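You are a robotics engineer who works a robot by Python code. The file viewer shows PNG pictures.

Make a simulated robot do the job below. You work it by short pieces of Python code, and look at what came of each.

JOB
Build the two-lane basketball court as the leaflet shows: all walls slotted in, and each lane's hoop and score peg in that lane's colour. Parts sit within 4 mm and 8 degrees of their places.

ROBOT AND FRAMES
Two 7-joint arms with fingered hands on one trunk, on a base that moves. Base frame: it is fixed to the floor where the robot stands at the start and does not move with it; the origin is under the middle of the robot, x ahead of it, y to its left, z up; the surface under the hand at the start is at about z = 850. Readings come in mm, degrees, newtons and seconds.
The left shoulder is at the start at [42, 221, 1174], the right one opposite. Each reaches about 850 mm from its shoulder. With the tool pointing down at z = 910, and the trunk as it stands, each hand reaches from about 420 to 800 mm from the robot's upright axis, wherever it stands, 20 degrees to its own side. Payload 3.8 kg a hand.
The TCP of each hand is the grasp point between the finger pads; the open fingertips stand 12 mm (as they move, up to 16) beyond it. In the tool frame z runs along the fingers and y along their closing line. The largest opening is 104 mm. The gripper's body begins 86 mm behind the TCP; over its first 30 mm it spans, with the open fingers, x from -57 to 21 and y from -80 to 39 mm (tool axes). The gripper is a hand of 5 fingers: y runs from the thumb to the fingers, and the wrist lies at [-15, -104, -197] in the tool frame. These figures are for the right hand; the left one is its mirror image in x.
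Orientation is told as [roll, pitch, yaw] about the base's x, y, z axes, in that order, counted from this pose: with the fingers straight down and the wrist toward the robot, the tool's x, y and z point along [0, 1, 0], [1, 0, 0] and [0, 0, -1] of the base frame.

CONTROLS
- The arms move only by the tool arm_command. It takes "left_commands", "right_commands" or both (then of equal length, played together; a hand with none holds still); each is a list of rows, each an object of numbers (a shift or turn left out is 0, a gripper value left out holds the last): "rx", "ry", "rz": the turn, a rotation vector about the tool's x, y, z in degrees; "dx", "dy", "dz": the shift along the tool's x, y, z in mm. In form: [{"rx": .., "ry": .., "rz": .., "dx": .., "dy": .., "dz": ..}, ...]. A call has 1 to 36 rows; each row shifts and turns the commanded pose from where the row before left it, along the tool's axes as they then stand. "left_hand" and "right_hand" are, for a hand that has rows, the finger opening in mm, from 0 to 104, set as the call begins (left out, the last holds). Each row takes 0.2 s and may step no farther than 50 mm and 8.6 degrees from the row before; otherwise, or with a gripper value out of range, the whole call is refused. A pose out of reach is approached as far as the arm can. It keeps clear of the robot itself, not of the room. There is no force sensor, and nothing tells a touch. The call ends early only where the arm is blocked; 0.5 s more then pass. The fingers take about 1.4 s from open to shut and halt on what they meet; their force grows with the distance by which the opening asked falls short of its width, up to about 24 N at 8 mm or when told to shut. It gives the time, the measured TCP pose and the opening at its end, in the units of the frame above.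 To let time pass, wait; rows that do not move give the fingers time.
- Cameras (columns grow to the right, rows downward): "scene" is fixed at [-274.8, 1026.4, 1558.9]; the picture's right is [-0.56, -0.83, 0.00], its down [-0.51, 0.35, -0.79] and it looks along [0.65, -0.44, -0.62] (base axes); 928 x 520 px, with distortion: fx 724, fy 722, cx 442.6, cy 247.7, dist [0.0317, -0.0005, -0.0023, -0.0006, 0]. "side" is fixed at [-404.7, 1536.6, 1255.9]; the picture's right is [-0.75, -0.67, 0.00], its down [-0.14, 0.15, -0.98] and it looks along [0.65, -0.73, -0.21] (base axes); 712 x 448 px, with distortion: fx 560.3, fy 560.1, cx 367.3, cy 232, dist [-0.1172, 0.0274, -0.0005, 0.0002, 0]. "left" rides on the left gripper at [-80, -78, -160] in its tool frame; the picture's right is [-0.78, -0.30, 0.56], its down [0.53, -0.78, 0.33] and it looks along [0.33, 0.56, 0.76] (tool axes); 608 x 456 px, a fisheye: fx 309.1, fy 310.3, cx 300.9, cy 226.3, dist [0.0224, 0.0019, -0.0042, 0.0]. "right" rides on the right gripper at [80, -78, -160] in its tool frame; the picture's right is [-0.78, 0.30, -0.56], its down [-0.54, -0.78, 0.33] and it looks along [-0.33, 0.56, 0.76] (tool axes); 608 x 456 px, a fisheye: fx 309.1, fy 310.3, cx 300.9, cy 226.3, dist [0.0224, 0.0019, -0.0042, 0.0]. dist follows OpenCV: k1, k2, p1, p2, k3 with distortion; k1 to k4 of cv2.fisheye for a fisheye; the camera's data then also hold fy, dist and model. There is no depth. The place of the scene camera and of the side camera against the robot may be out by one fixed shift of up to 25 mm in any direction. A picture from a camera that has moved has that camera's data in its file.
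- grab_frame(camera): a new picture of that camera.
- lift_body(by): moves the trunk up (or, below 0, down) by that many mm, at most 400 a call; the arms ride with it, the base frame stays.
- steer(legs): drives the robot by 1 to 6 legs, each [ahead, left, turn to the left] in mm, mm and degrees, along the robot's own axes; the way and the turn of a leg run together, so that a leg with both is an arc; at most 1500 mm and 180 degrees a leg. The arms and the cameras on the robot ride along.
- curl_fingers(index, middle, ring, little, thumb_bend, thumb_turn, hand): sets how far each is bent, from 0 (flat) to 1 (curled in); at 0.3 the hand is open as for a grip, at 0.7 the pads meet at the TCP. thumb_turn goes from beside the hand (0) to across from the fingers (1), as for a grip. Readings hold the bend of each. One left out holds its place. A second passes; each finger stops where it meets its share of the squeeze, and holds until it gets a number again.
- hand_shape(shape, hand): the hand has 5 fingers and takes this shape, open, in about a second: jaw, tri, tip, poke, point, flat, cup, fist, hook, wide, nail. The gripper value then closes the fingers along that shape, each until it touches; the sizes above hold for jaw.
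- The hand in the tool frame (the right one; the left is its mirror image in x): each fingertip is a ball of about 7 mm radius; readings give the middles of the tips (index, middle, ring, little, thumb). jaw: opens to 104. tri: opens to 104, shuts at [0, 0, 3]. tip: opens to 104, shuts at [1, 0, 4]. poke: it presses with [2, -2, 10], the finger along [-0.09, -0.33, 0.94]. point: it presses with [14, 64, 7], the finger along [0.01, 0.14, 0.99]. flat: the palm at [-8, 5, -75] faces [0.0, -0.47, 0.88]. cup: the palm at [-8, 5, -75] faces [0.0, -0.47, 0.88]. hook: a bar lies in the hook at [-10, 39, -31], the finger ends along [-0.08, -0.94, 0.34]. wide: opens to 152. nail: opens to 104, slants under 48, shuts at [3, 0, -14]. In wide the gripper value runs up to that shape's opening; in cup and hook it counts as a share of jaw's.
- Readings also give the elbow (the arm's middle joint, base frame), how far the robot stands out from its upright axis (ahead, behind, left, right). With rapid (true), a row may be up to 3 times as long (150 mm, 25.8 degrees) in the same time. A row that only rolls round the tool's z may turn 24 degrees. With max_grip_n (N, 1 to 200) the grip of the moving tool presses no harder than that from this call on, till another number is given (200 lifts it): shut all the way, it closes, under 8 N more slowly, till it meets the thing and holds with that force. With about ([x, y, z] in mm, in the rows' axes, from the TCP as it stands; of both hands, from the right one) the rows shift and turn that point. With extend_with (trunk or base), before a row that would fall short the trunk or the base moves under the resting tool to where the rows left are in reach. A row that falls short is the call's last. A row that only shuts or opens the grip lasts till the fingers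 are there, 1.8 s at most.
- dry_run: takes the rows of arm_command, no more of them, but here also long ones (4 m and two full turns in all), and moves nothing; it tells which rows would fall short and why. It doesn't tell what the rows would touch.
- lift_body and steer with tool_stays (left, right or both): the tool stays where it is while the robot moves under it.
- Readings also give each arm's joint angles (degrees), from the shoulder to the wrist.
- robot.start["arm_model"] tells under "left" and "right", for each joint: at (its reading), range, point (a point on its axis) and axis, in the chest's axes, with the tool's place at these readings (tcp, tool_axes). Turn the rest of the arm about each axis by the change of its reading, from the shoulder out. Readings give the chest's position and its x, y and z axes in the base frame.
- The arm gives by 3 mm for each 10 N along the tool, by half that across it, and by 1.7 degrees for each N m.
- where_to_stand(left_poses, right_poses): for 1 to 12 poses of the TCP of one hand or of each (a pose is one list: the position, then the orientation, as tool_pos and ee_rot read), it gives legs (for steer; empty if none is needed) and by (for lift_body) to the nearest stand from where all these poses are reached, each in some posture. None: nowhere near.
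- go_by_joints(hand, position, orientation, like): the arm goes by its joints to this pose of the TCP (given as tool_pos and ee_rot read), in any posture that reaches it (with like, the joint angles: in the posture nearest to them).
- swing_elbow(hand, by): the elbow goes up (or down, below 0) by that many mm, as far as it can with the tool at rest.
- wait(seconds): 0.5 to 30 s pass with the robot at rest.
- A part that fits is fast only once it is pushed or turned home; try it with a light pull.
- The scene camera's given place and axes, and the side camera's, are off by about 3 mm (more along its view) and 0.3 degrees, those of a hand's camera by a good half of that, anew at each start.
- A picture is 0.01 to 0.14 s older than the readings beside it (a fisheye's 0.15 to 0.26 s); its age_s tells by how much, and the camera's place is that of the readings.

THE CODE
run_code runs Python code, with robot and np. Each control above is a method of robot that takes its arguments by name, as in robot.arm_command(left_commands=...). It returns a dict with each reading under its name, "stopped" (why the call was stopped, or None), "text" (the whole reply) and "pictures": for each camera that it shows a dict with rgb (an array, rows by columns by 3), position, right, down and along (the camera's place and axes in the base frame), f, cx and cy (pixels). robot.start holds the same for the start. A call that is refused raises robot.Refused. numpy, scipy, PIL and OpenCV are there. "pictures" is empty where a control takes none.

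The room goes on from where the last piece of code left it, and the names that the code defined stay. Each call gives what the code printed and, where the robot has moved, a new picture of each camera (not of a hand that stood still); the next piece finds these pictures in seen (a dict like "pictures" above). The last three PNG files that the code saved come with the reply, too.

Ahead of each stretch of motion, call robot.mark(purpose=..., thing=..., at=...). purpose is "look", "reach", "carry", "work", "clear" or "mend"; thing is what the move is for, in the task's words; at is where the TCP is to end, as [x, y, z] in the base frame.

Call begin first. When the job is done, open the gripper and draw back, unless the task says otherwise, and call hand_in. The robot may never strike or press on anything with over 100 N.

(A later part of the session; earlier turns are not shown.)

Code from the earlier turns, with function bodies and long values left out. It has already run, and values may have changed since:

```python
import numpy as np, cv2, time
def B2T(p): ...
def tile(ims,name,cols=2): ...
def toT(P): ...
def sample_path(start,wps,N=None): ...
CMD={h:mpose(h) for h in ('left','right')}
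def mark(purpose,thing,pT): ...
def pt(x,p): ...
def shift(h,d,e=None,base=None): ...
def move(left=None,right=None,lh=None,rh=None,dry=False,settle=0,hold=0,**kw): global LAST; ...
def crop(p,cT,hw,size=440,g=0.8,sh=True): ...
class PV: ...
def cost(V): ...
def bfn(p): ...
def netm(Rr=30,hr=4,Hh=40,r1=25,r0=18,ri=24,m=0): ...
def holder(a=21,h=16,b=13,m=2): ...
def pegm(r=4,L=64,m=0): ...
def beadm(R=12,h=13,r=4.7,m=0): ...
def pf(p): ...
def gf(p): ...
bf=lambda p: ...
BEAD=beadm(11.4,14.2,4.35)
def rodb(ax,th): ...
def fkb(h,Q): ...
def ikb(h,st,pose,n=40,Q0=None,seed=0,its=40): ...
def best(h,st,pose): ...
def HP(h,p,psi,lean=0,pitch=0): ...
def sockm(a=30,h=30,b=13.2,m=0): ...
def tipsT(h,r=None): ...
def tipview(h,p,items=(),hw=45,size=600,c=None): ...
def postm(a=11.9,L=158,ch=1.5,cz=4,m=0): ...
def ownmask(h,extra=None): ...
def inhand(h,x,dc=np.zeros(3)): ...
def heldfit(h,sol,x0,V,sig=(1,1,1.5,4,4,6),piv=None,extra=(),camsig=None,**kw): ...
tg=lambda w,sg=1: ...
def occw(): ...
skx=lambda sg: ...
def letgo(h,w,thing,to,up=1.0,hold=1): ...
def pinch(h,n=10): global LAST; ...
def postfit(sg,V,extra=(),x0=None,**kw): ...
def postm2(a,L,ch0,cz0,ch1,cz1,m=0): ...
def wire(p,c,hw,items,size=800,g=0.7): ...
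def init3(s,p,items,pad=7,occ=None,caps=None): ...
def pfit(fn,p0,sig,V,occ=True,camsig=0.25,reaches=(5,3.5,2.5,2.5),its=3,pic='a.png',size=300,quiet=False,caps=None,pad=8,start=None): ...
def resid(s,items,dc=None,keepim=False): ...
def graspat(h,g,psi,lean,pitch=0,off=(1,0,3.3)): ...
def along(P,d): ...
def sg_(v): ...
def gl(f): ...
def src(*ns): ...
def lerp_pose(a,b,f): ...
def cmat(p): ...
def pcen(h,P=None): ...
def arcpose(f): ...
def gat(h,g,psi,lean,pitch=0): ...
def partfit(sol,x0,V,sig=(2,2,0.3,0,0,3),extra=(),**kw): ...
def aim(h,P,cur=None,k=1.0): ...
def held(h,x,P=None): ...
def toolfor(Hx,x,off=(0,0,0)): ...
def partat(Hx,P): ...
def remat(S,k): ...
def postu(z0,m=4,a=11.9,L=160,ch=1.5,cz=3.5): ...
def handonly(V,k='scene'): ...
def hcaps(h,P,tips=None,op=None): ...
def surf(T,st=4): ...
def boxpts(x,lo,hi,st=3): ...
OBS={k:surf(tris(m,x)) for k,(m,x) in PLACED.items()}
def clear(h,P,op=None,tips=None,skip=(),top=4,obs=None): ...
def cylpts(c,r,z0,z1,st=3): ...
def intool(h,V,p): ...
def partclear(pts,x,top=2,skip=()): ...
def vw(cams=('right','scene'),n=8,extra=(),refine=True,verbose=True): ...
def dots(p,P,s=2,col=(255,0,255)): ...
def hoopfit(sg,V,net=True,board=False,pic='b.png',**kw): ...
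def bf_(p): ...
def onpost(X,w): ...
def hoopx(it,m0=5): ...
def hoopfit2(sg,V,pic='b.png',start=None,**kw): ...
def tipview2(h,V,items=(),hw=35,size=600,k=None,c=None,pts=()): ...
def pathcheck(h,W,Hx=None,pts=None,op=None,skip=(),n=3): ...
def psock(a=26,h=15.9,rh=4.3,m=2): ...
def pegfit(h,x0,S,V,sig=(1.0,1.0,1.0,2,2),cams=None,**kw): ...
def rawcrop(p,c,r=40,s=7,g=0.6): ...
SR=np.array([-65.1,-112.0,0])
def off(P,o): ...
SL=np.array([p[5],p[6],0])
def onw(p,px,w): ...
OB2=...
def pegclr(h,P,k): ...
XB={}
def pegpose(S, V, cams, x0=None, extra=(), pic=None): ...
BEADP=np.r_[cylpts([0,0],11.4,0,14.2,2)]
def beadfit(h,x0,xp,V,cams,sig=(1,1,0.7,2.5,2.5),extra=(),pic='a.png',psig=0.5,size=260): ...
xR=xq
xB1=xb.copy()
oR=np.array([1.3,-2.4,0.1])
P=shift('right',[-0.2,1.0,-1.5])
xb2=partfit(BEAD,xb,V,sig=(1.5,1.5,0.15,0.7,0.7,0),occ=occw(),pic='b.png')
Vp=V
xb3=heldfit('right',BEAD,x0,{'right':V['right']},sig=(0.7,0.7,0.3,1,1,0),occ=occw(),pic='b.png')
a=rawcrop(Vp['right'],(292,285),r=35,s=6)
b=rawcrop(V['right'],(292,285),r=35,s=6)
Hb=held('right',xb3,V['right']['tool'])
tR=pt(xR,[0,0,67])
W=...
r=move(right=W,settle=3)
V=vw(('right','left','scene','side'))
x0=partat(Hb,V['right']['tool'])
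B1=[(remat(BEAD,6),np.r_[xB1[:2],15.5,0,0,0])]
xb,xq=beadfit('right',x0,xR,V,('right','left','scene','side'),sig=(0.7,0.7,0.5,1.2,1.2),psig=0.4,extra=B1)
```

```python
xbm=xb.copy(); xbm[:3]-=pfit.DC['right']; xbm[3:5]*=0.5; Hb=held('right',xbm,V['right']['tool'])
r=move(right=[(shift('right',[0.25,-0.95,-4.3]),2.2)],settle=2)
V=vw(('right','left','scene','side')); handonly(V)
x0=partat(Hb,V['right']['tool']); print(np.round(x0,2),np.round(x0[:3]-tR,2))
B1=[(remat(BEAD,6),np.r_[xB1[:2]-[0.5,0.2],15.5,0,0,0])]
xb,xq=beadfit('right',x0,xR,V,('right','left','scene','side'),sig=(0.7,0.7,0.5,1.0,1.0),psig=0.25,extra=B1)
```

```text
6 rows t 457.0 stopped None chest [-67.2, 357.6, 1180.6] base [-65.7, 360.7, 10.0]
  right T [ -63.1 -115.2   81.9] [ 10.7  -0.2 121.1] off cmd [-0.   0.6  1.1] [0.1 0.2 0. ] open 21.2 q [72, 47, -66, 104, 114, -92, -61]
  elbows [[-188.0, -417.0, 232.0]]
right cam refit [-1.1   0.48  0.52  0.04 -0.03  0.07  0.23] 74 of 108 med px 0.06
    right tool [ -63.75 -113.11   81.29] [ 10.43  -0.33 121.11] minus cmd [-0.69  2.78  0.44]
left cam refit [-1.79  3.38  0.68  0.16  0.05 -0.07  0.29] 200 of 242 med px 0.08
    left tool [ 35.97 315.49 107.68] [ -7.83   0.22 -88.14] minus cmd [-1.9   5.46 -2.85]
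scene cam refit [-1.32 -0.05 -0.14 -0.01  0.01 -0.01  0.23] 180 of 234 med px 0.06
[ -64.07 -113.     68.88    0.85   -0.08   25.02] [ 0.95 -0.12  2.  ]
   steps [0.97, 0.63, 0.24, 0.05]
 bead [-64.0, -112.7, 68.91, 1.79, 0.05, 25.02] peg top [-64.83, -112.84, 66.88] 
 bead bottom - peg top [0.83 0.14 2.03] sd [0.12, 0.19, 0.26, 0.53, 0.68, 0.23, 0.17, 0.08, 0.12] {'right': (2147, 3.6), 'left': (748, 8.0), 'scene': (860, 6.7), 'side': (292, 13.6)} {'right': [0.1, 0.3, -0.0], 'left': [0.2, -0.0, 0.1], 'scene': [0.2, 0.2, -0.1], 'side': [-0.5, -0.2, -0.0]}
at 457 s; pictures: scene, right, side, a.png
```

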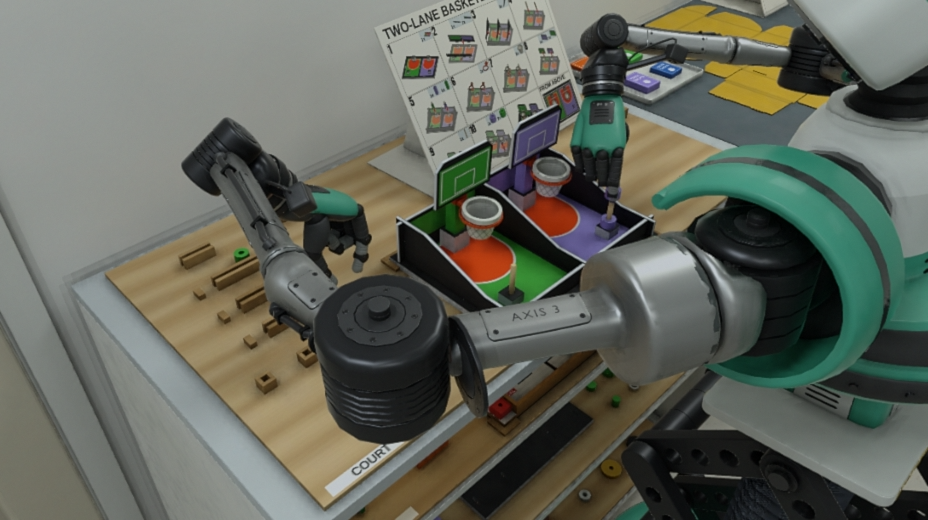

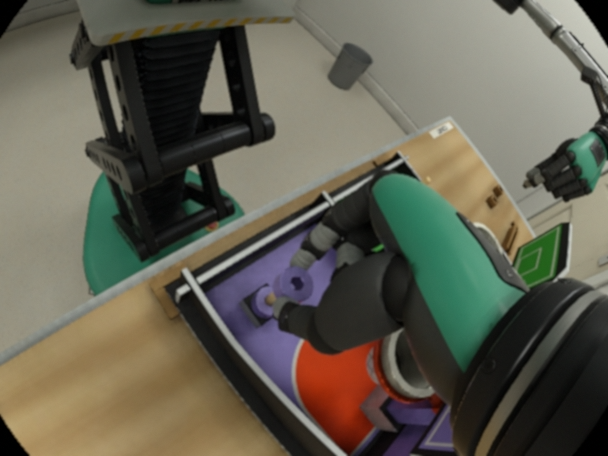

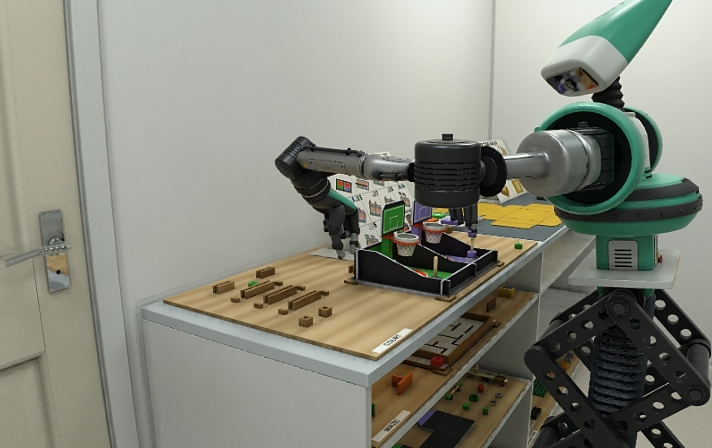

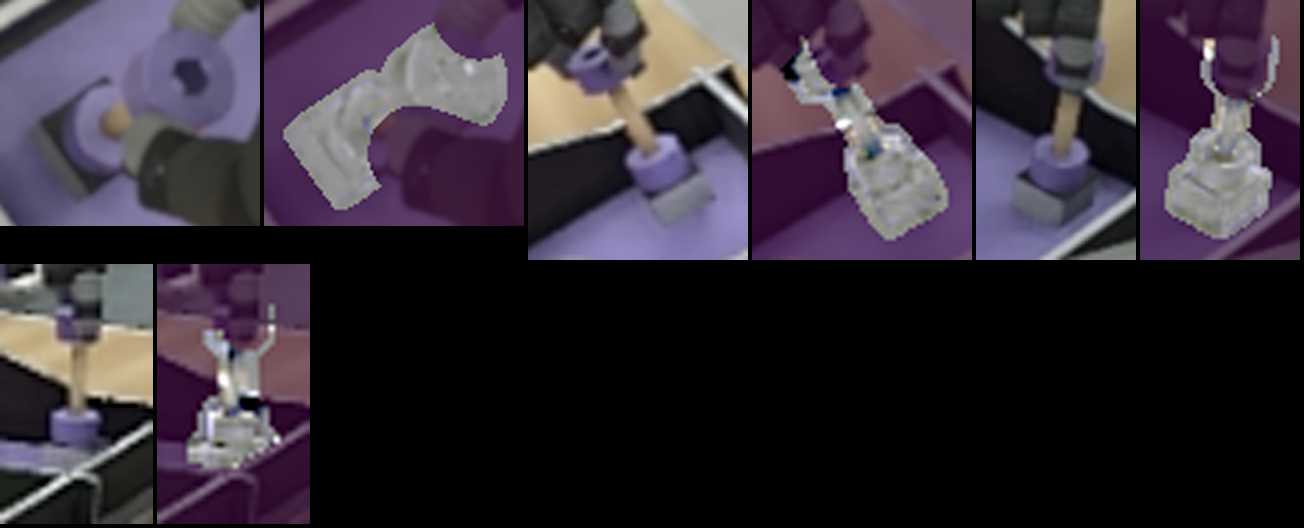

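```python
xbm=xb.copy(); xbm[:3]-=pfit.DC['right']; xbm[3:5]*=0.5; Hb=held('right',xbm,V['right']['tool']); Vp=V
mark('work','second purple bead',B2T(shift('right',[0,0,-39])[0]))
r=move(right=[(shift('right',[-0.85,0.05,-0.8]),1.2),(shift('right',[-0.85,0.05,-7.2]),2.1)],settle=2); print(r['right_fingertips'])
V=vw(('right',))
x0=partat(Hb,V['right']['tool']); print(np.round(x0,2),np.round(x0[:3]-tR,2))
a=rawcrop(Vp['right'],(285,290),r=35,s=6); b=rawcrop(V['right'],(285,290),r=35,s=6)
tile([a,b,np.clip(128+3*(b.astype(float)-a),0,255)],'a.png',3)
```

```text
8 rows t 458.7 stopped None chest [-67.3, 357.6, 1180.6] base [-65.7, 360.7, 10.0]
  right T [ -64.3 -114.3   73.1] [ 10.7  -0.2 121.1] off cmd [-0.4  1.5 -0.5] [0.1 0.2 0. ] open 21.2 q [71, 47, -67, 104, 113, -92, -62]
  elbows [[-190.0, -418.0, 226.0]]
[[0.0, 15.9, 3.8], [-9.5, -3.2, -57.3], [-25.4, -5.0, -64.2], [-36.8, -5.8, -68.9], [0.5, -16.7, 2.5]]
right cam refit [-1.6   1.71  0.38  0.09 -0.02  0.01  0.22] 70 of 99 med px 0.06
    right tool [ -64.26 -113.08   74.32] [ 10.53  -0.37 121.05] minus cmd [-0.36  2.76  0.67]
[ -64.66 -112.98   61.99    0.92    0.13   24.97] [ 0.36 -0.11 -4.89]
at 459 s; pictures: scene, right, side, a.png
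```

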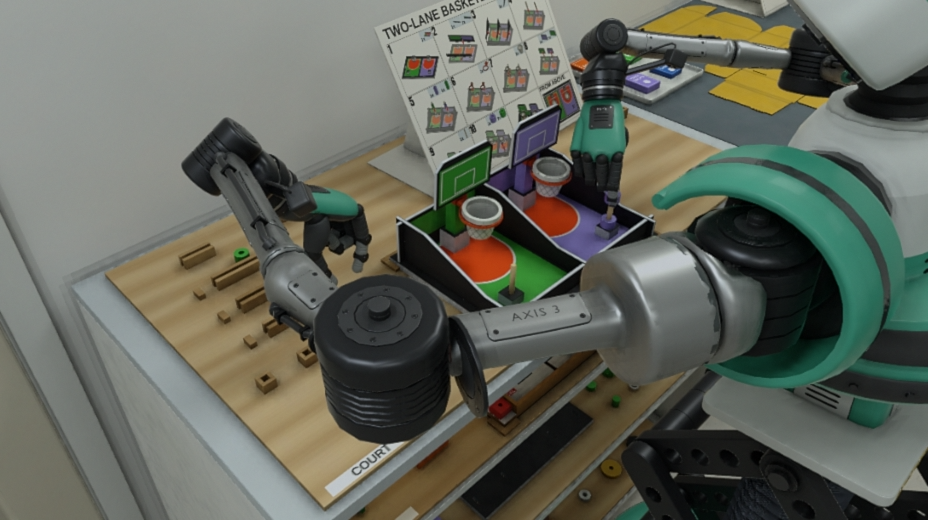

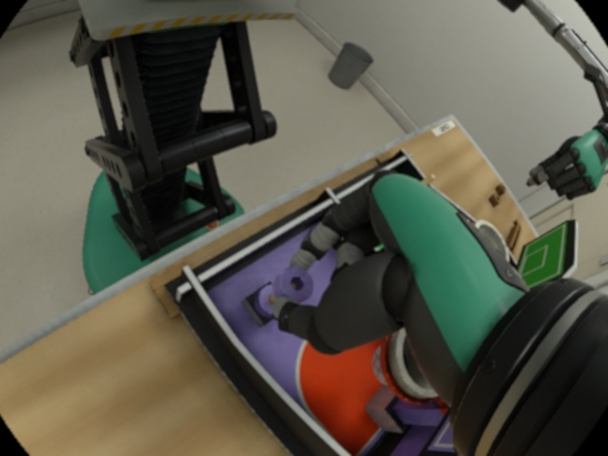

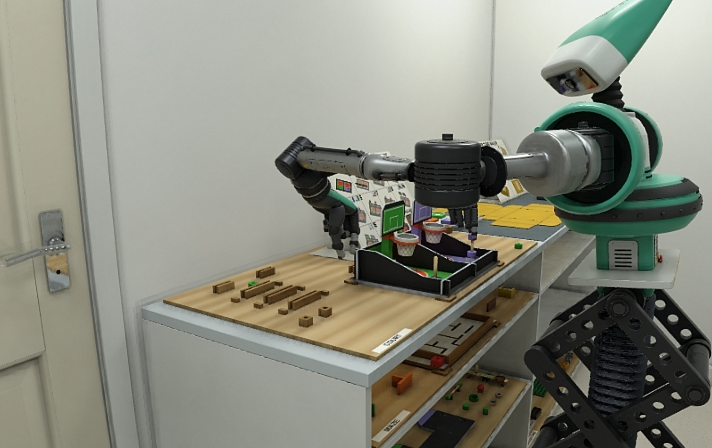

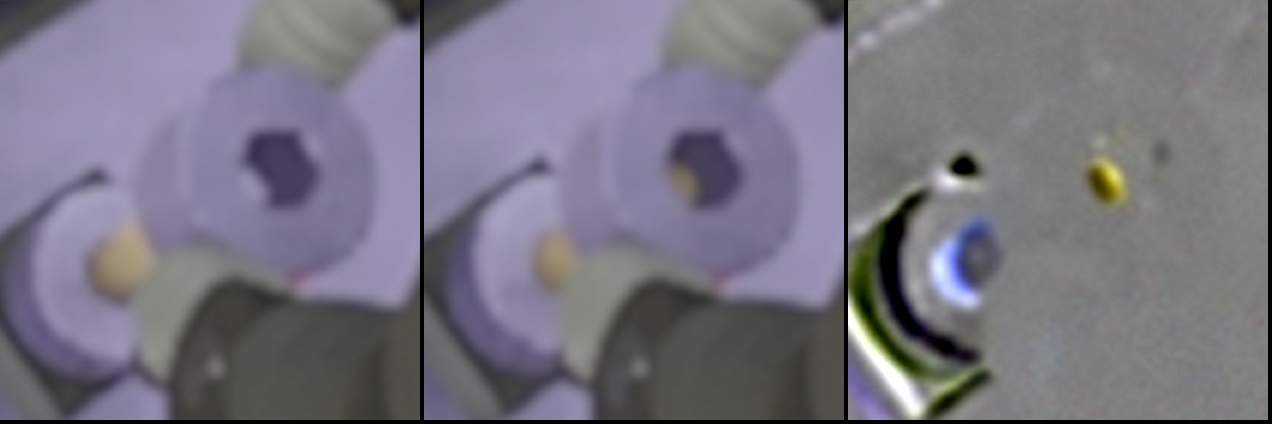

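```python
r=move(right=[(shift('right',[0,0.7,-27]),7,2),(shift('right',[0,0.8,-32.2]),3)],settle=2); print(r['right_fingertips'])
V=vw(('right',)); x0=partat(Hb,V['right']['tool']); print(np.round(x0,2))
a=rawcrop(Vp['right'],(285,290),r=35,s=6); b=rawcrop(V['right'],(285,290),r=35,s=6)
tile([a,b,np.clip(128+3*(b.astype(float)-a),0,255)],'b.png',3)
if x0[2]<31.5:
    r=letgo('right',33,'second purple bead',B2T(shift('right',[0,0,50])[0]),up=0.8)
    V=vw(('right','left','scene','side')); handonly(V)
    xb,xq=beadfit('right',np.r_[SR[:2],29.7,0,0,0],xR,V,('right','left','scene'),sig=(0.7,0.7,1.5,1.5,1.5),psig=0.8,extra=B1)
```

```text
9 rows t 460.6 stopped None chest [-67.3, 357.6, 1180.6] base [-65.7, 360.7, 10.0]
  right T [ -64.6 -113.2   42.2] [ 10.7  -0.2 121.1] off cmd [-0.7  1.9  0.8] [0.1 0.2 0. ] open 21.3 q [68, 47, -68, 104, 110, -89, -64]
  elbows [[-194.0, -417.0, 214.0]]
[[0.0, 15.9, 3.8], [-9.5, -3.2, -57.3], [-25.4, -5.0, -64.2], [-36.8, -5.8, -68.9], [0.5, -16.7, 2.5]]
right cam refit [-1.19  1.26  0.61 -0.07 -0.08 -0.06  0.24] 60 of 74 med px 0.07
    right tool [ -65.7  -111.81   42.03] [ 10.48  -0.18 121.07] minus cmd [-1.8   3.23  0.58]
[ -66.07 -111.74   29.7     0.74    0.06   24.98]
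2 rows t 462.3 stopped None chest [-67.3, 357.6, 1180.6] base [-65.7, 360.7, 10.0]
  right T [ -64.  -113.1   42.2] [ 10.7  -0.2 121.1] off cmd [-0.1  2.  -0. ] [0.1 0.2 0. ] open 34.6 q [68, 47, -68, 103, 110, -90, -64]
  elbows [[-192.0, -417.0, 213.0]]
  tips [[0.2, 23.6, 3.5], [-8.9, -3.9, -49.7], [-24.7, -7.7, -56.0], [-37.2, -7.4, -63.7], [-1.0, -24.0, 2.9]]
right cam refit [-1.01  1.28  0.51 -0.07 -0.06 -0.07  0.19] 60 of 73 med px 0.08
    right tool [ -65.04 -111.74   41.91] [ 10.5   -0.18 121.06] minus cmd [-1.14  3.3  -0.34]
left cam refit [-1.73  3.52  0.52  0.13  0.06 -0.07  0.3 ] 199 of 241 med px 0.08
    left tool [ 36.   315.53 107.54] [ -7.85   0.19 -88.14] minus cmd [-1.87  5.5  -2.99]
scene cam refit [-1.53  0.19  0.06 -0.02  0.01 -0.01  0.23] 170 of 219 med px 0.07
   steps [1.05, 0.44, 0.35, 0.04]
 bead [-65.33, -112.35, 29.75, 0.19, -0.8, 0.0] peg top [-65.23, -112.88, 66.89] 
 bead bottom - peg top [ -0.1    0.54 -37.13] sd [0.14, 0.26, 0.33, 1.01, 0.69, 0.24, 0.12, 0.13, 0.19] {'right': (2355, 4.0), 'left': (460, 5.3), 'scene': (487, 5.8)} {'right': [-0.1, -0.0, -0.1], 'left': [-0.1, -0.1, 0.1], 'scene': [0.0, 0.1, -0.1]}
at 462 s; pictures: scene, right, side, b.png, a.png
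```

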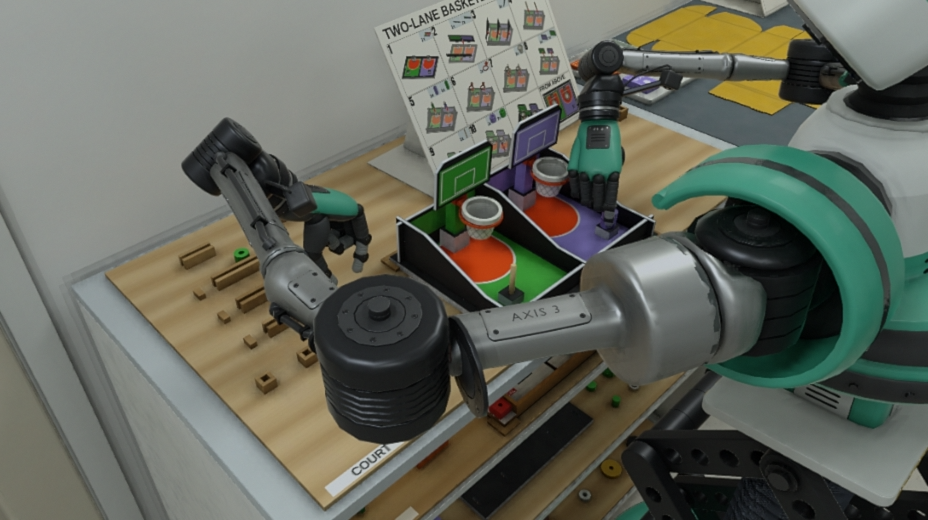

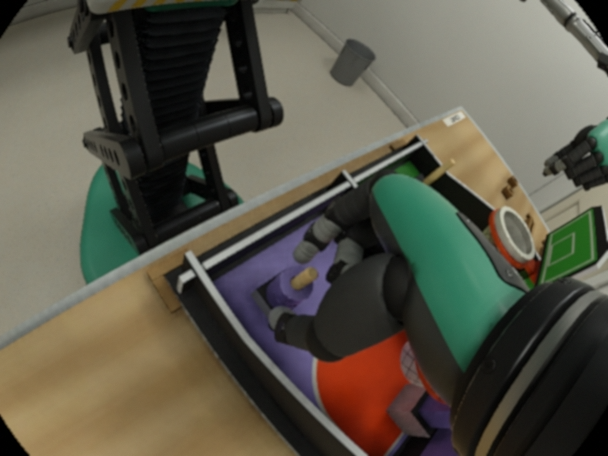

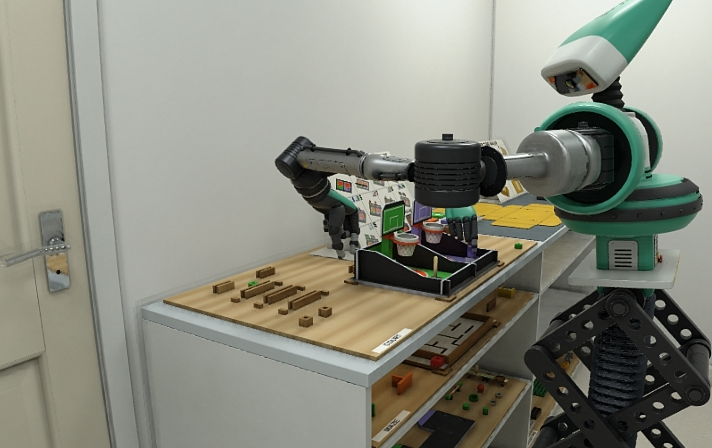

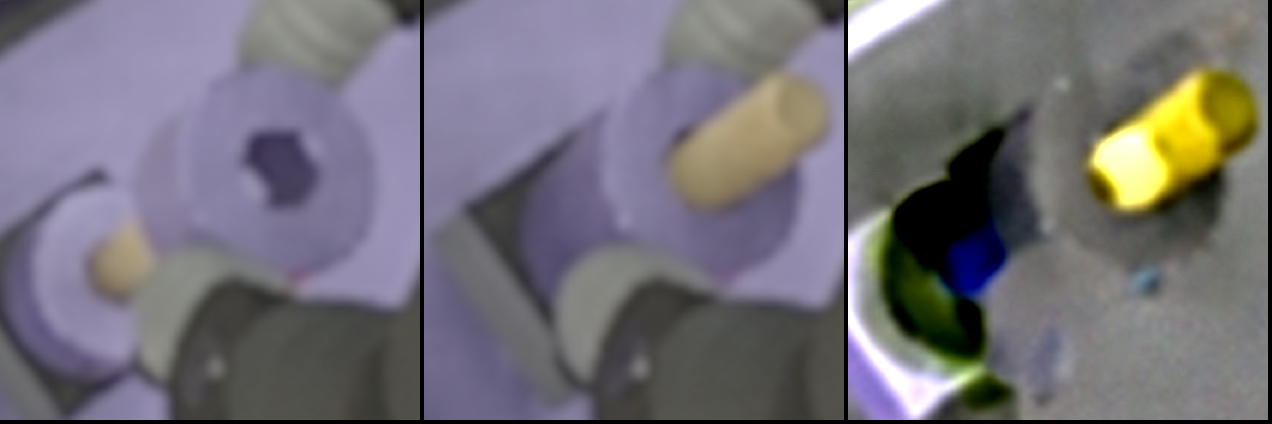

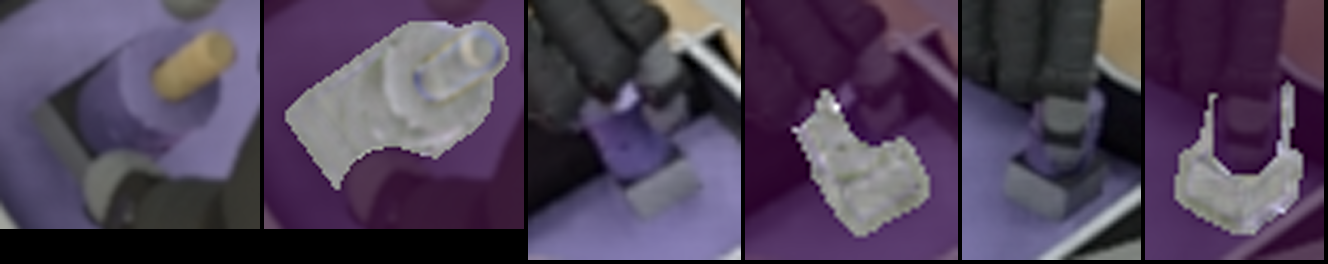

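```python
xR=xq; xB2=xb.copy(); OBS.pop('pb1',None); OBS['b1']=cylpts(SR[:2],11.4,15.5,44,2)
gp=np.r_[XB['gb1'][:2],-10+11.0]; print(gp)
W=[(shift('right',[0,0,54]),17,8),(off(gat('right',[-80,-200,90],108,11),oR),40,40),(off(gat('right',gp+[2,14,42],92,11),oR),42,16),(off(gat('right',gp+[0,0,14],92,11),oR),16,4),(off(gat('right',gp,92,11),oR),7)]
pathcheck('right',W,op=39,skip=('gb1','sock','b1','pegR'))
PS=sample_path(CMD['right'],W); print([(np.round(B2T(P[0])-oR).tolist(),clear('right',off(P,-oR),op=39,top=1,obs={'pegR':OBS['pegR']})[0][0]) for P in PS[:7]])
mark('reach','first green bead',gp)
r=move(right=W,rh=39,settle=2)
V=vw(('right','scene','side')); handonly(V)
xb=partfit(BEAD,XB['gb1'],{c:V[c] for c in ('right',)},sig=(2,2,0.1,0,0,0),occ=occw(),pic=None)
print(intool('right',V,xb[:3]+[0,0,10.3]),pcen('right',V['right']['tool']),r['right_fingertips'])
tile([tipview2('right',V,[(BEAD,xb)],hw=45,size=500),crop(V['scene'],[-65,-112,30],60,size=500)],'a.png',2)
```

```text
[-110.82 -369.64    1.  ]
14 rows; hand (9.8, 'sw3', 'th2', 0, [-65.0, -113.0, 45.0]) part (1000000000.0,) 
 every row is in reach
right fingertips at the last pose, as now bent (base frame): [[305.0, 72.0, 870.0], [329.0, 50.0, 921.0], [346.0, 50.0, 924.0], [359.0, 53.0, 929.0], [315.0, 26.0, 871.0]]
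[([-65.0, -113.0, 51.0], 9.1), ([-65.0, -113.0, 68.0], 12.7), ([-65.0, -113.0, 85.0], 16.7), ([-68.0, -133.0, 95.0], 18.1), ([-75.0, -172.0, 94.0], 33.5), ([-81.0, -211.0, 89.0], 65.6), ([-88.0, -250.0, 78.0], 95.1)]
16 rows t 465.7 stopped None chest [-67.4, 358.8, 1180.7] base [-65.7, 360.6, 10.0]
  right T [-109.6 -371.5    4.8] [11.1  0.2 92.1] off cmd [-1.   0.5  0.4] [0.1 0.2 0.1] open 39.4 q [52, 90, -64, 103, 125, -78, -86]
  elbows [[-362.0, -515.0, 298.0]]
right cam refit [-0.96  0.86  0.14 -0.14  0.01  0.2   0.6 ] 94 of 124 med px 0.09
    right tool [-108.31 -370.33    4.69] [11.07  0.24 92.36] minus cmd [0.27 1.68 0.31]
scene cam refit [-1.36  0.01 -0.08 -0.02  0.01 -0.01  0.23] 180 of 234 med px 0.06
   steps [0.5, 0.2, 0.09, 0.02]
 part [-110.33, -370.12, -10.04, 0.0, 0.0, 0.0] sd [0.08, 0.1, 0.1, 0.0, 0.0, 0.0] {'right': (1571, 4.4)} {}
[1.13 0.32 4.73] [-109.25 -370.94    0.8 ] [[0.8, 25.5, 3.8], [-8.8, -2.6, -47.0], [-25.1, -7.2, -55.1], [-35.7, -9.7, -62.8], [-0.4, -26.6, 4.2]]
at 466 s; pictures: scene, right, side, a.png
```

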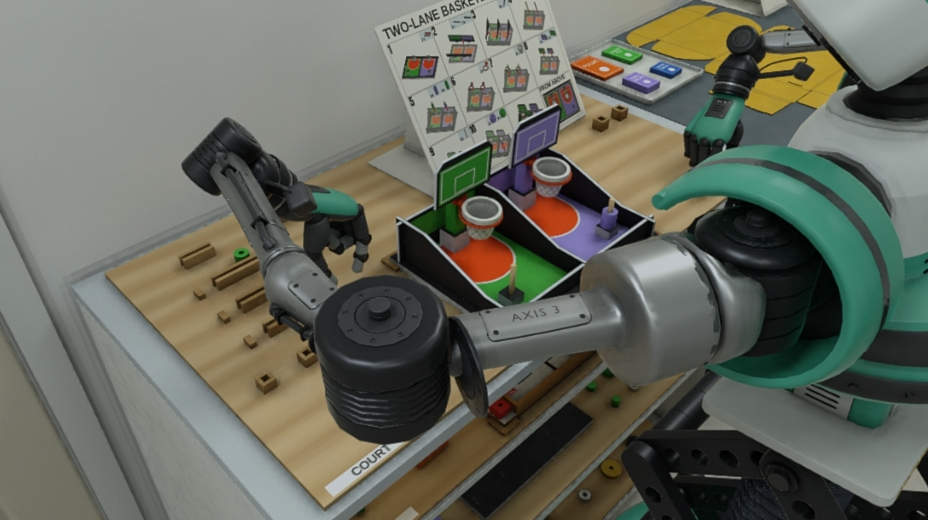

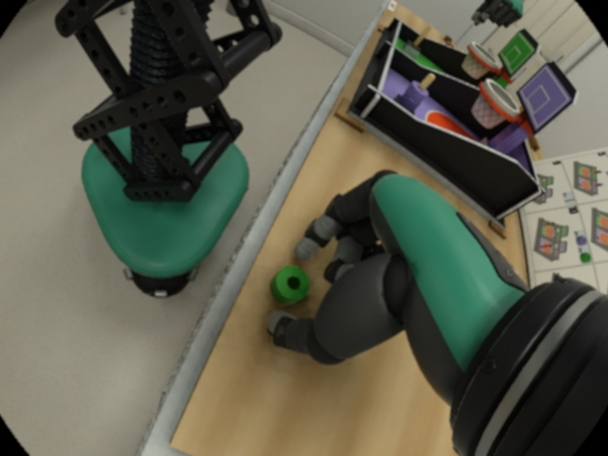

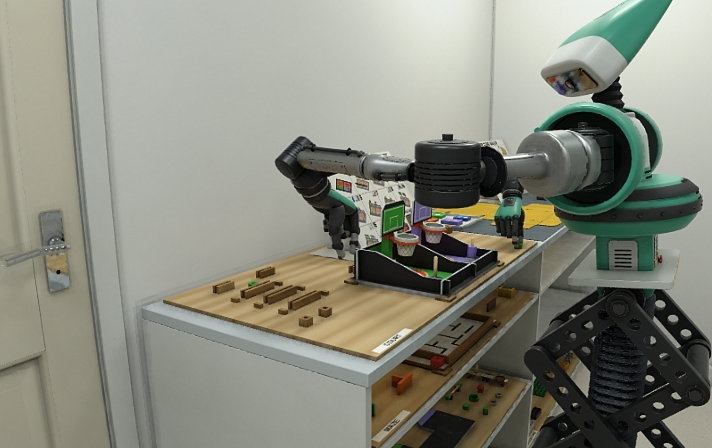

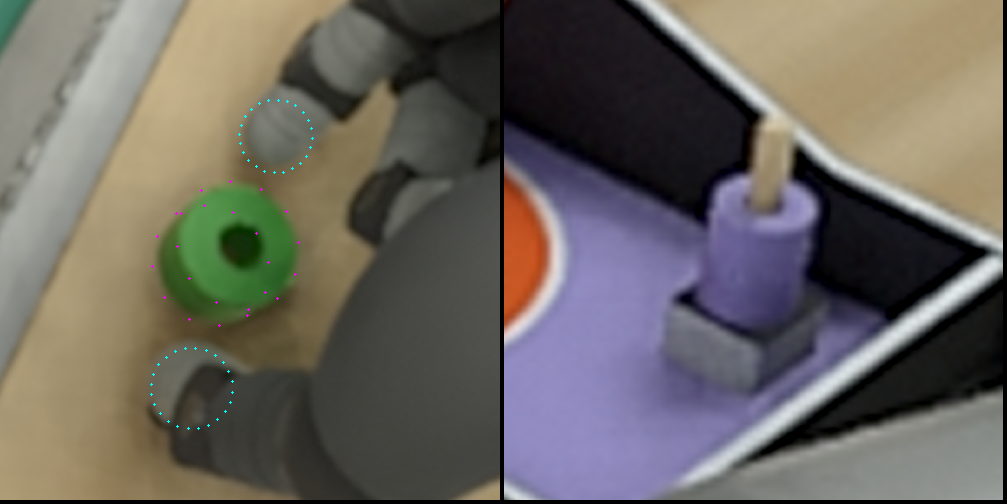

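```python
r=move(right=[(along(CMD['right'],[0.3,0.6,0.9]),3)],settle=1); 
r=robot.arm_command(right_commands=[{}],right_hand=19,max_grip_n=5); LAST=r; print(r['time_s'],r['right_gripper_width'],r['right_fingertips'],r['right_bend'])
V=vw(('right',))
xb2=partfit(BEAD,xb,V,sig=(1.5,1.5,0.15,0.7,0.7,0),occ=occw(),pic=None)
q=intool('right',V,pt(xb2,[0,0,10.3])); print(q,pcen('right',V['right']['tool']))
xb2[3:5]=0; Hb=held('right',xb2,V['right']['tool']); Vp=V
if abs(q[0]-0.6)<1.5 and r['right_gripper_width']>15:
    mark('carry','first green bead',[SL[0],SL[1],85])
    r=move(right=[(shift('right',[0,0,7]),3.5),(shift('right',[2,4,32]),12)],hold=1,settle=2); print(r['right_fingertips'],r['right_gripper_width'])
    V=vw(('right','scene','left')); handonly(V)
    x0=partat(Hb,V['right']['tool'])
    xb3=heldfit('right',BEAD,x0,{'right':V['right']},sig=(0.7,0.7,0.3,1,1,0),occ=occw(),pic=None)
    print(intool('right',V,pt(xb3,[0,0,10.3])))
    a=rawcrop(Vp['right'],(292,285),r=35,s=6); b=rawcrop(V['right'],(292,285),r=35,s=6)
    tile([a,b,np.clip(128+3*(b.astype(float)-a),0,255)],'a.png',3)
    xL=pegpose(SL,V,('left','scene'),pic='b.png')
```

```text
2 rows t 466.2 stopped None chest [-67.4, 358.8, 1180.7] base [-65.7, 360.7, 10.0]
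  right T [-111.2 -370.1    4.9] [11.1  0.2 92.2] off cmd [-2.1  1.4  1.4] [0.1 0.2 0.2] open 39.4 q [52, 90, -64, 103, 125, -78, -86]
  elbows [[-362.0, -515.0, 298.0]]
467.7 21.2 [[0.7, 14.7, 3.7], [-8.8, -2.8, -51.9], [-25.4, -6.6, -59.8], [-35.5, -7.9, -66.5], [0.0, -18.6, 2.2]] [0.64, 0.96, 0.98, 0.99, 0.61, 1.0]
right cam refit [ 0.41  0.8   0.51 -0.12 -0.17  0.14  0.65] 97 of 125 med px 0.1
    right tool [-109.59 -369.85    4.57] [11.    0.27 92.32] minus cmd [-0.52  1.58  1.02]
   steps [0.94, 0.52, 0.4, 0.11]
 part [-110.52, -371.41, -10.06, -0.25, -0.02, 0.0] sd [0.14, 0.18, 0.15, 0.62, 0.57, 0.0] {'right': (983, 4.5)} {}
[ 0.14 -1.46  4.45] [-110.42 -371.85    1.75]
9 rows t 469.7 stopped None chest [-67.4, 358.9, 1180.7] base [-65.7, 360.7, 10.0]
  right T [-108.5 -366.1   35.7] [11.1  0.2 92.1] off cmd [-1.4  1.3  0.2] [0.1 0.2 0.1] open 21.2 q [54, 92, -61, 105, 126, -81, -82]
  elbows [[-370.0, -516.0, 305.0]]
[[0.7, 14.7, 3.7], [-8.1, -3.4, -57.1], [-24.9, -4.8, -64.0], [-36.8, -5.9, -69.3], [0.0, -18.6, 2.2]] 21.2
right cam refit [ 0.01  0.34 -0.31 -0.11 -0.11  0.23  0.64] 123 of 165 med px 0.11
    right tool [-107.27 -364.17   36.2 ] [11.06  0.27 92.32] minus cmd [-0.2   3.26  0.65]
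scene cam refit [-1.36  0.   -0.08 -0.02  0.01 -0.01  0.22] 180 of 234 med px 0.06
left cam refit [-1.74  3.31  0.71  0.18  0.04 -0.07  0.29] 203 of 242 med px 0.08
    left tool [ 35.91 315.37 107.8 ] [ -7.82   0.23 -88.14] minus cmd [-1.96  5.35 -2.73]
   steps [0.41, 0.42, 0.12, 0.06]
 held [-108.07, -365.3, 21.53, 0.35, -0.25, 0.0] d [0.08, 0.37, -0.04, 0.35, -0.32, 0.0] sd [0.1, 0.16, 0.27, 0.64, 0.69, 0.0] {'right': (1047, 4.3)} {}
[ 0.04 -1.14  4.47]
   steps [0.6, 0.73, 0.23, 0.02]
 peg [-65.17, 112.03, -0.69, -0.13, -0.42, 0.0] top [-65.66 112.18  66.31] sd [0.35, 0.18, 0.31, 0.28, 0.31] {'left': [0.2, -0.1, 0.2], 'scene': [0.1, 0.1, 0.0]}
at 470 s; pictures: scene, right, side, a.png, b.png
```

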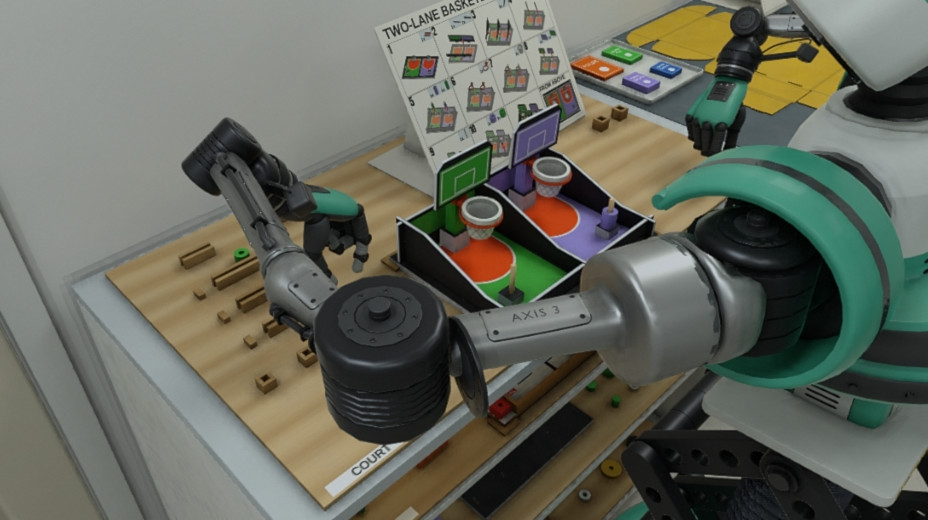

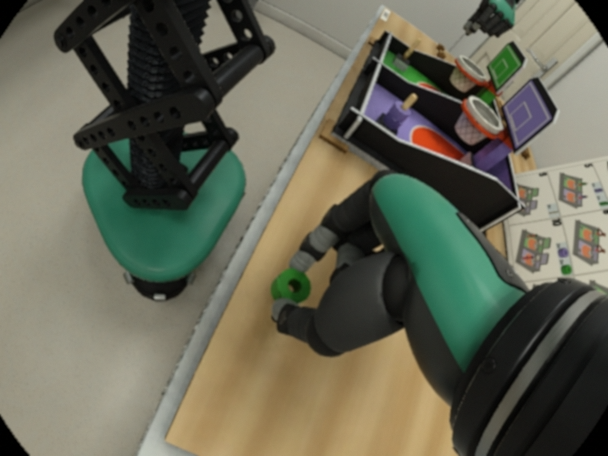

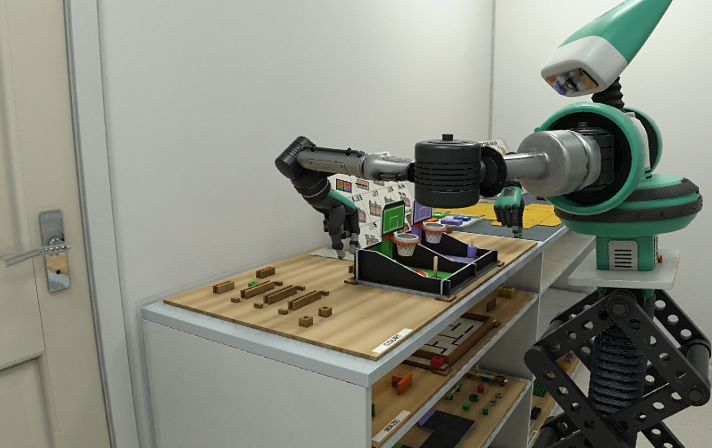

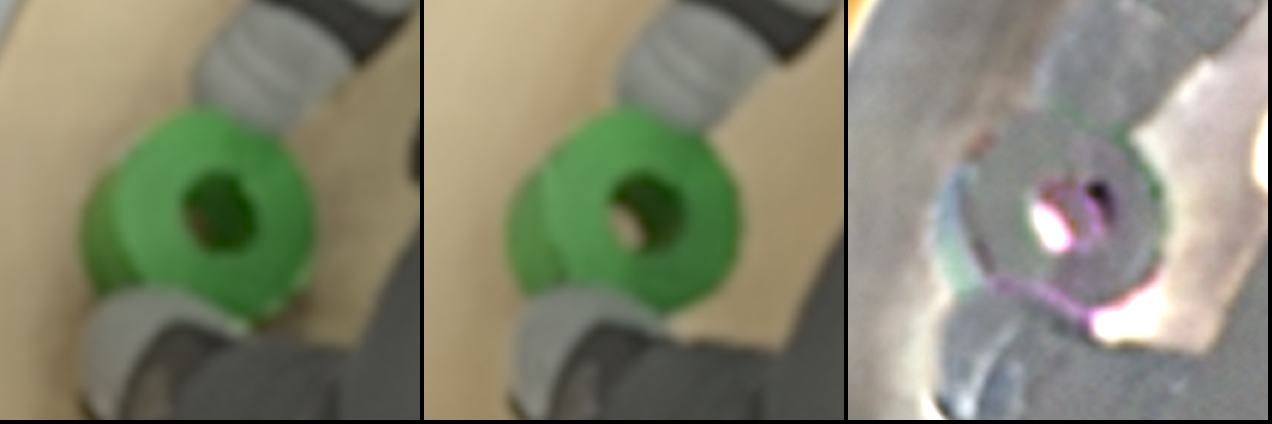

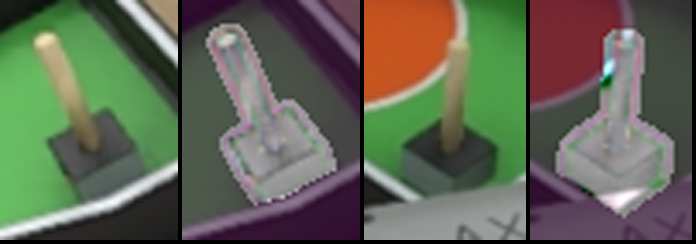

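```python
xb3[3:5]=0; Hb=held('right',xb3,V['right']['tool']); tL=pt(xL,[0,0,67]); OBS.pop('gb1',None)
W=[(toolfor(Hb,[-95,-215,92,0,0,4],oR),40,50),(toolfor(Hb,[-78,60,92,0,0,8],oR),46,30),(toolfor(Hb,[tL[0]-1,tL[1]-10,83,0,0,8],oR),26,8),(toolfor(Hb,[tL[0],tL[1],72.5,0,0,8],oR),7)]
print(np.round(toT(W[-1][0])[1],1))
pathcheck('right',W,Hb,BEADP,op=20,skip=('sock',))
PS=sample_path(CMD['right'],W); print([(np.round(B2T(P[0])-oR).tolist(),clear('right',off(P,-oR),op=20,top=1,skip=('pegL',))[0]) for P in PS[3:]])
Pf=toolfor(Hb,[SL[0],SL[1],15.5,0,0,8]); print(clear('right',Pf,op=32,obs=OB2),pegclr('right',Pf,'pegL'))
```

```text
[ 11.1   0.3 100.3]
15 rows; hand (11.3, 'pegL', 'th2', 14, [-65.0, 113.0, 87.0]) part (8.8, 'pegL', 14, [-65.0, 113.0, 87.0]) 
 every row is in reach
right fingertips at the last pose, as now bent (base frame): [[265.0, 547.0, 953.0], [291.0, 537.0, 1011.0], [308.0, 542.0, 1015.0], [321.0, 545.0, 1017.0], [278.0, 515.0, 955.0]]
[([-97.0, -241.0, 93.0], (71.4, 'fw', 'idx2')), ([-94.0, -201.0, 104.0], (62.5, 'fw', 'idx2')), ([-91.0, -158.0, 107.0], (41.1, 'pegR', 'idx2')), ([-88.0, -113.0, 107.0], (34.1, 'pegR', 'th2')), ([-85.0, -69.0, 107.0], (36.0, 'pegR', 'th2')), ([-83.0, -25.0, 107.0], (63.5, 'sw2', 'idx2')), ([-80.0, 20.0, 107.0], (47.1, 'netL', 'lit1')), ([-76.0, 61.0, 106.0], (42.4, 'netL', 'lit1')), ([-70.0, 88.0, 101.0], (43.5, 'netL', 'lit1')), ([-66.0, 106.0, 95.0], (45.5, 'netL', 'lit2')), ([-65.0, 111.0, 89.0], (43.6, 'netL', 'lit2')), ([-65.0, 113.0, 87.0], (42.8, 'netL', 'lit2'))]
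[(5.2, 'sw1', 'idx2'), (17.4, 'ringL', 'lit3'), (20.5, 'netL', 'lit3'), (25.6, 'fw', 'idx2')] 3.6876857060726973
at 470 s; pictures: scene, side
```

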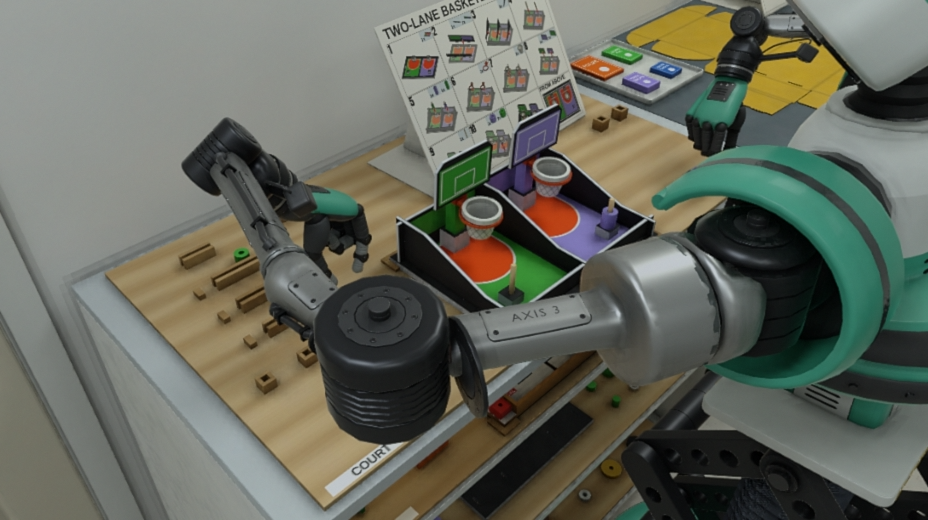

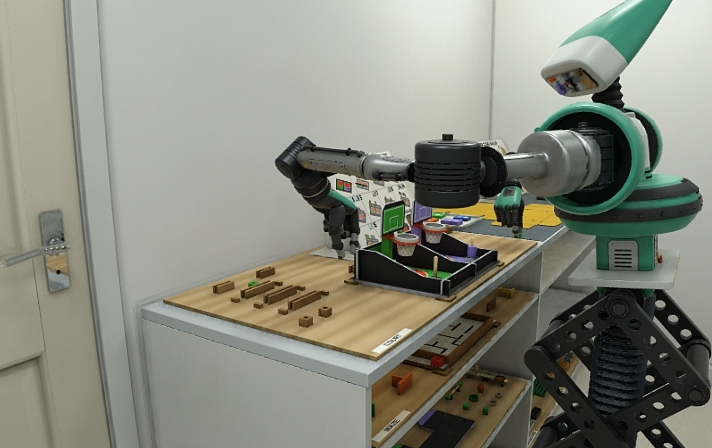

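```python
W=[(toolfor(Hb,[-95,-215,92,0,0,4],oR),40,50),(toolfor(Hb,[-78,60,92,0,0,12],oR),46,30),(toolfor(Hb,[tL[0]-1,tL[1]-10,83,0,0,13],oR),26,8),(toolfor(Hb,[tL[0],tL[1],72.5,0,0,13],oR),7)]
mark('carry','first green bead',B2T(W[-1][0][0]))
r=move(right=W,settle=3); print(r['right_fingertips'],r['right_gripper_width'])
V=vw(('right','left','scene','side')); handonly(V)
x0=partat(Hb,V['right']['tool']); print(np.round(x0,2),np.round(x0[:3]-tL,2))
xb,xq=beadfit('right',x0,xL,V,('right','left','scene','side'),sig=(0.7,0.7,0.5,1.2,1.2),psig=0.4)
```

```text
18 rows t 473.8 stopped None chest [-67.4, 359.0, 1181.0] base [-65.7, 360.7, 10.0]
  right T [-64.9 113.2  87.1] [ 10.8   0.3 105. ] off cmd [-1.   2.1 -0.1] [-0.3  0.  -0.3] open 16.0 q [78, 15, -74, 92, 100, -75, -30]
  elbows [[-111.0, -274.0, 222.0]]
[[0.9, 14.1, 5.0], [-8.5, -2.8, -51.3], [-24.7, -6.7, -59.7], [-36.5, -8.2, -64.8], [0.7, -19.3, 3.7]] 16.0
right cam refit [-1.92  0.32 -0.07  0.08 -0.01 -0.03  0.31] 113 of 453 med px 0.08
    right tool [-64.91 114.89  86.64] [ 10.85   0.33 105.11] minus cmd [-1.08  3.81 -0.63]
left cam refit [-1.79  3.18  0.49  0.15  0.04 -0.07  0.25] 112 of 157 med px 0.08
    left tool [ 35.95 315.34 107.51] [ -7.83   0.2  -88.14] minus cmd [-1.92  5.32 -3.02]
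scene cam refit [-1.26 -0.28 -0.23 -0.01  0.01 -0.01  0.22] 131 of 157 med px 0.06
[-65.38 113.6   71.97  -0.05  -0.21  12.79] [0.27 1.42 5.66]
   steps [1.02, 0.27, 0.25, 0.06]
 bead [-64.58, 113.3, 71.98, -0.38, -1.34, 12.79] peg top [-65.69, 112.34, 66.31] 
 bead bottom - peg top [1.11 0.97 5.67] sd [0.23, 0.26, 0.26, 0.91, 0.67, 0.32, 0.2, 0.2, 0.22] {'right': (2153, 4.2), 'left': (1066, 7.4), 'scene': (929, 6.2), 'side': (251, 15.0)} {'right': [0.1, -0.1, -0.1], 'left': [0.2, -0.1, -0.0], 'scene': [0.1, 0.3, -0.0], 'side': [-0.7, -0.3, -0.0]}
at 474 s; pictures: scene, right, side, a.png
```

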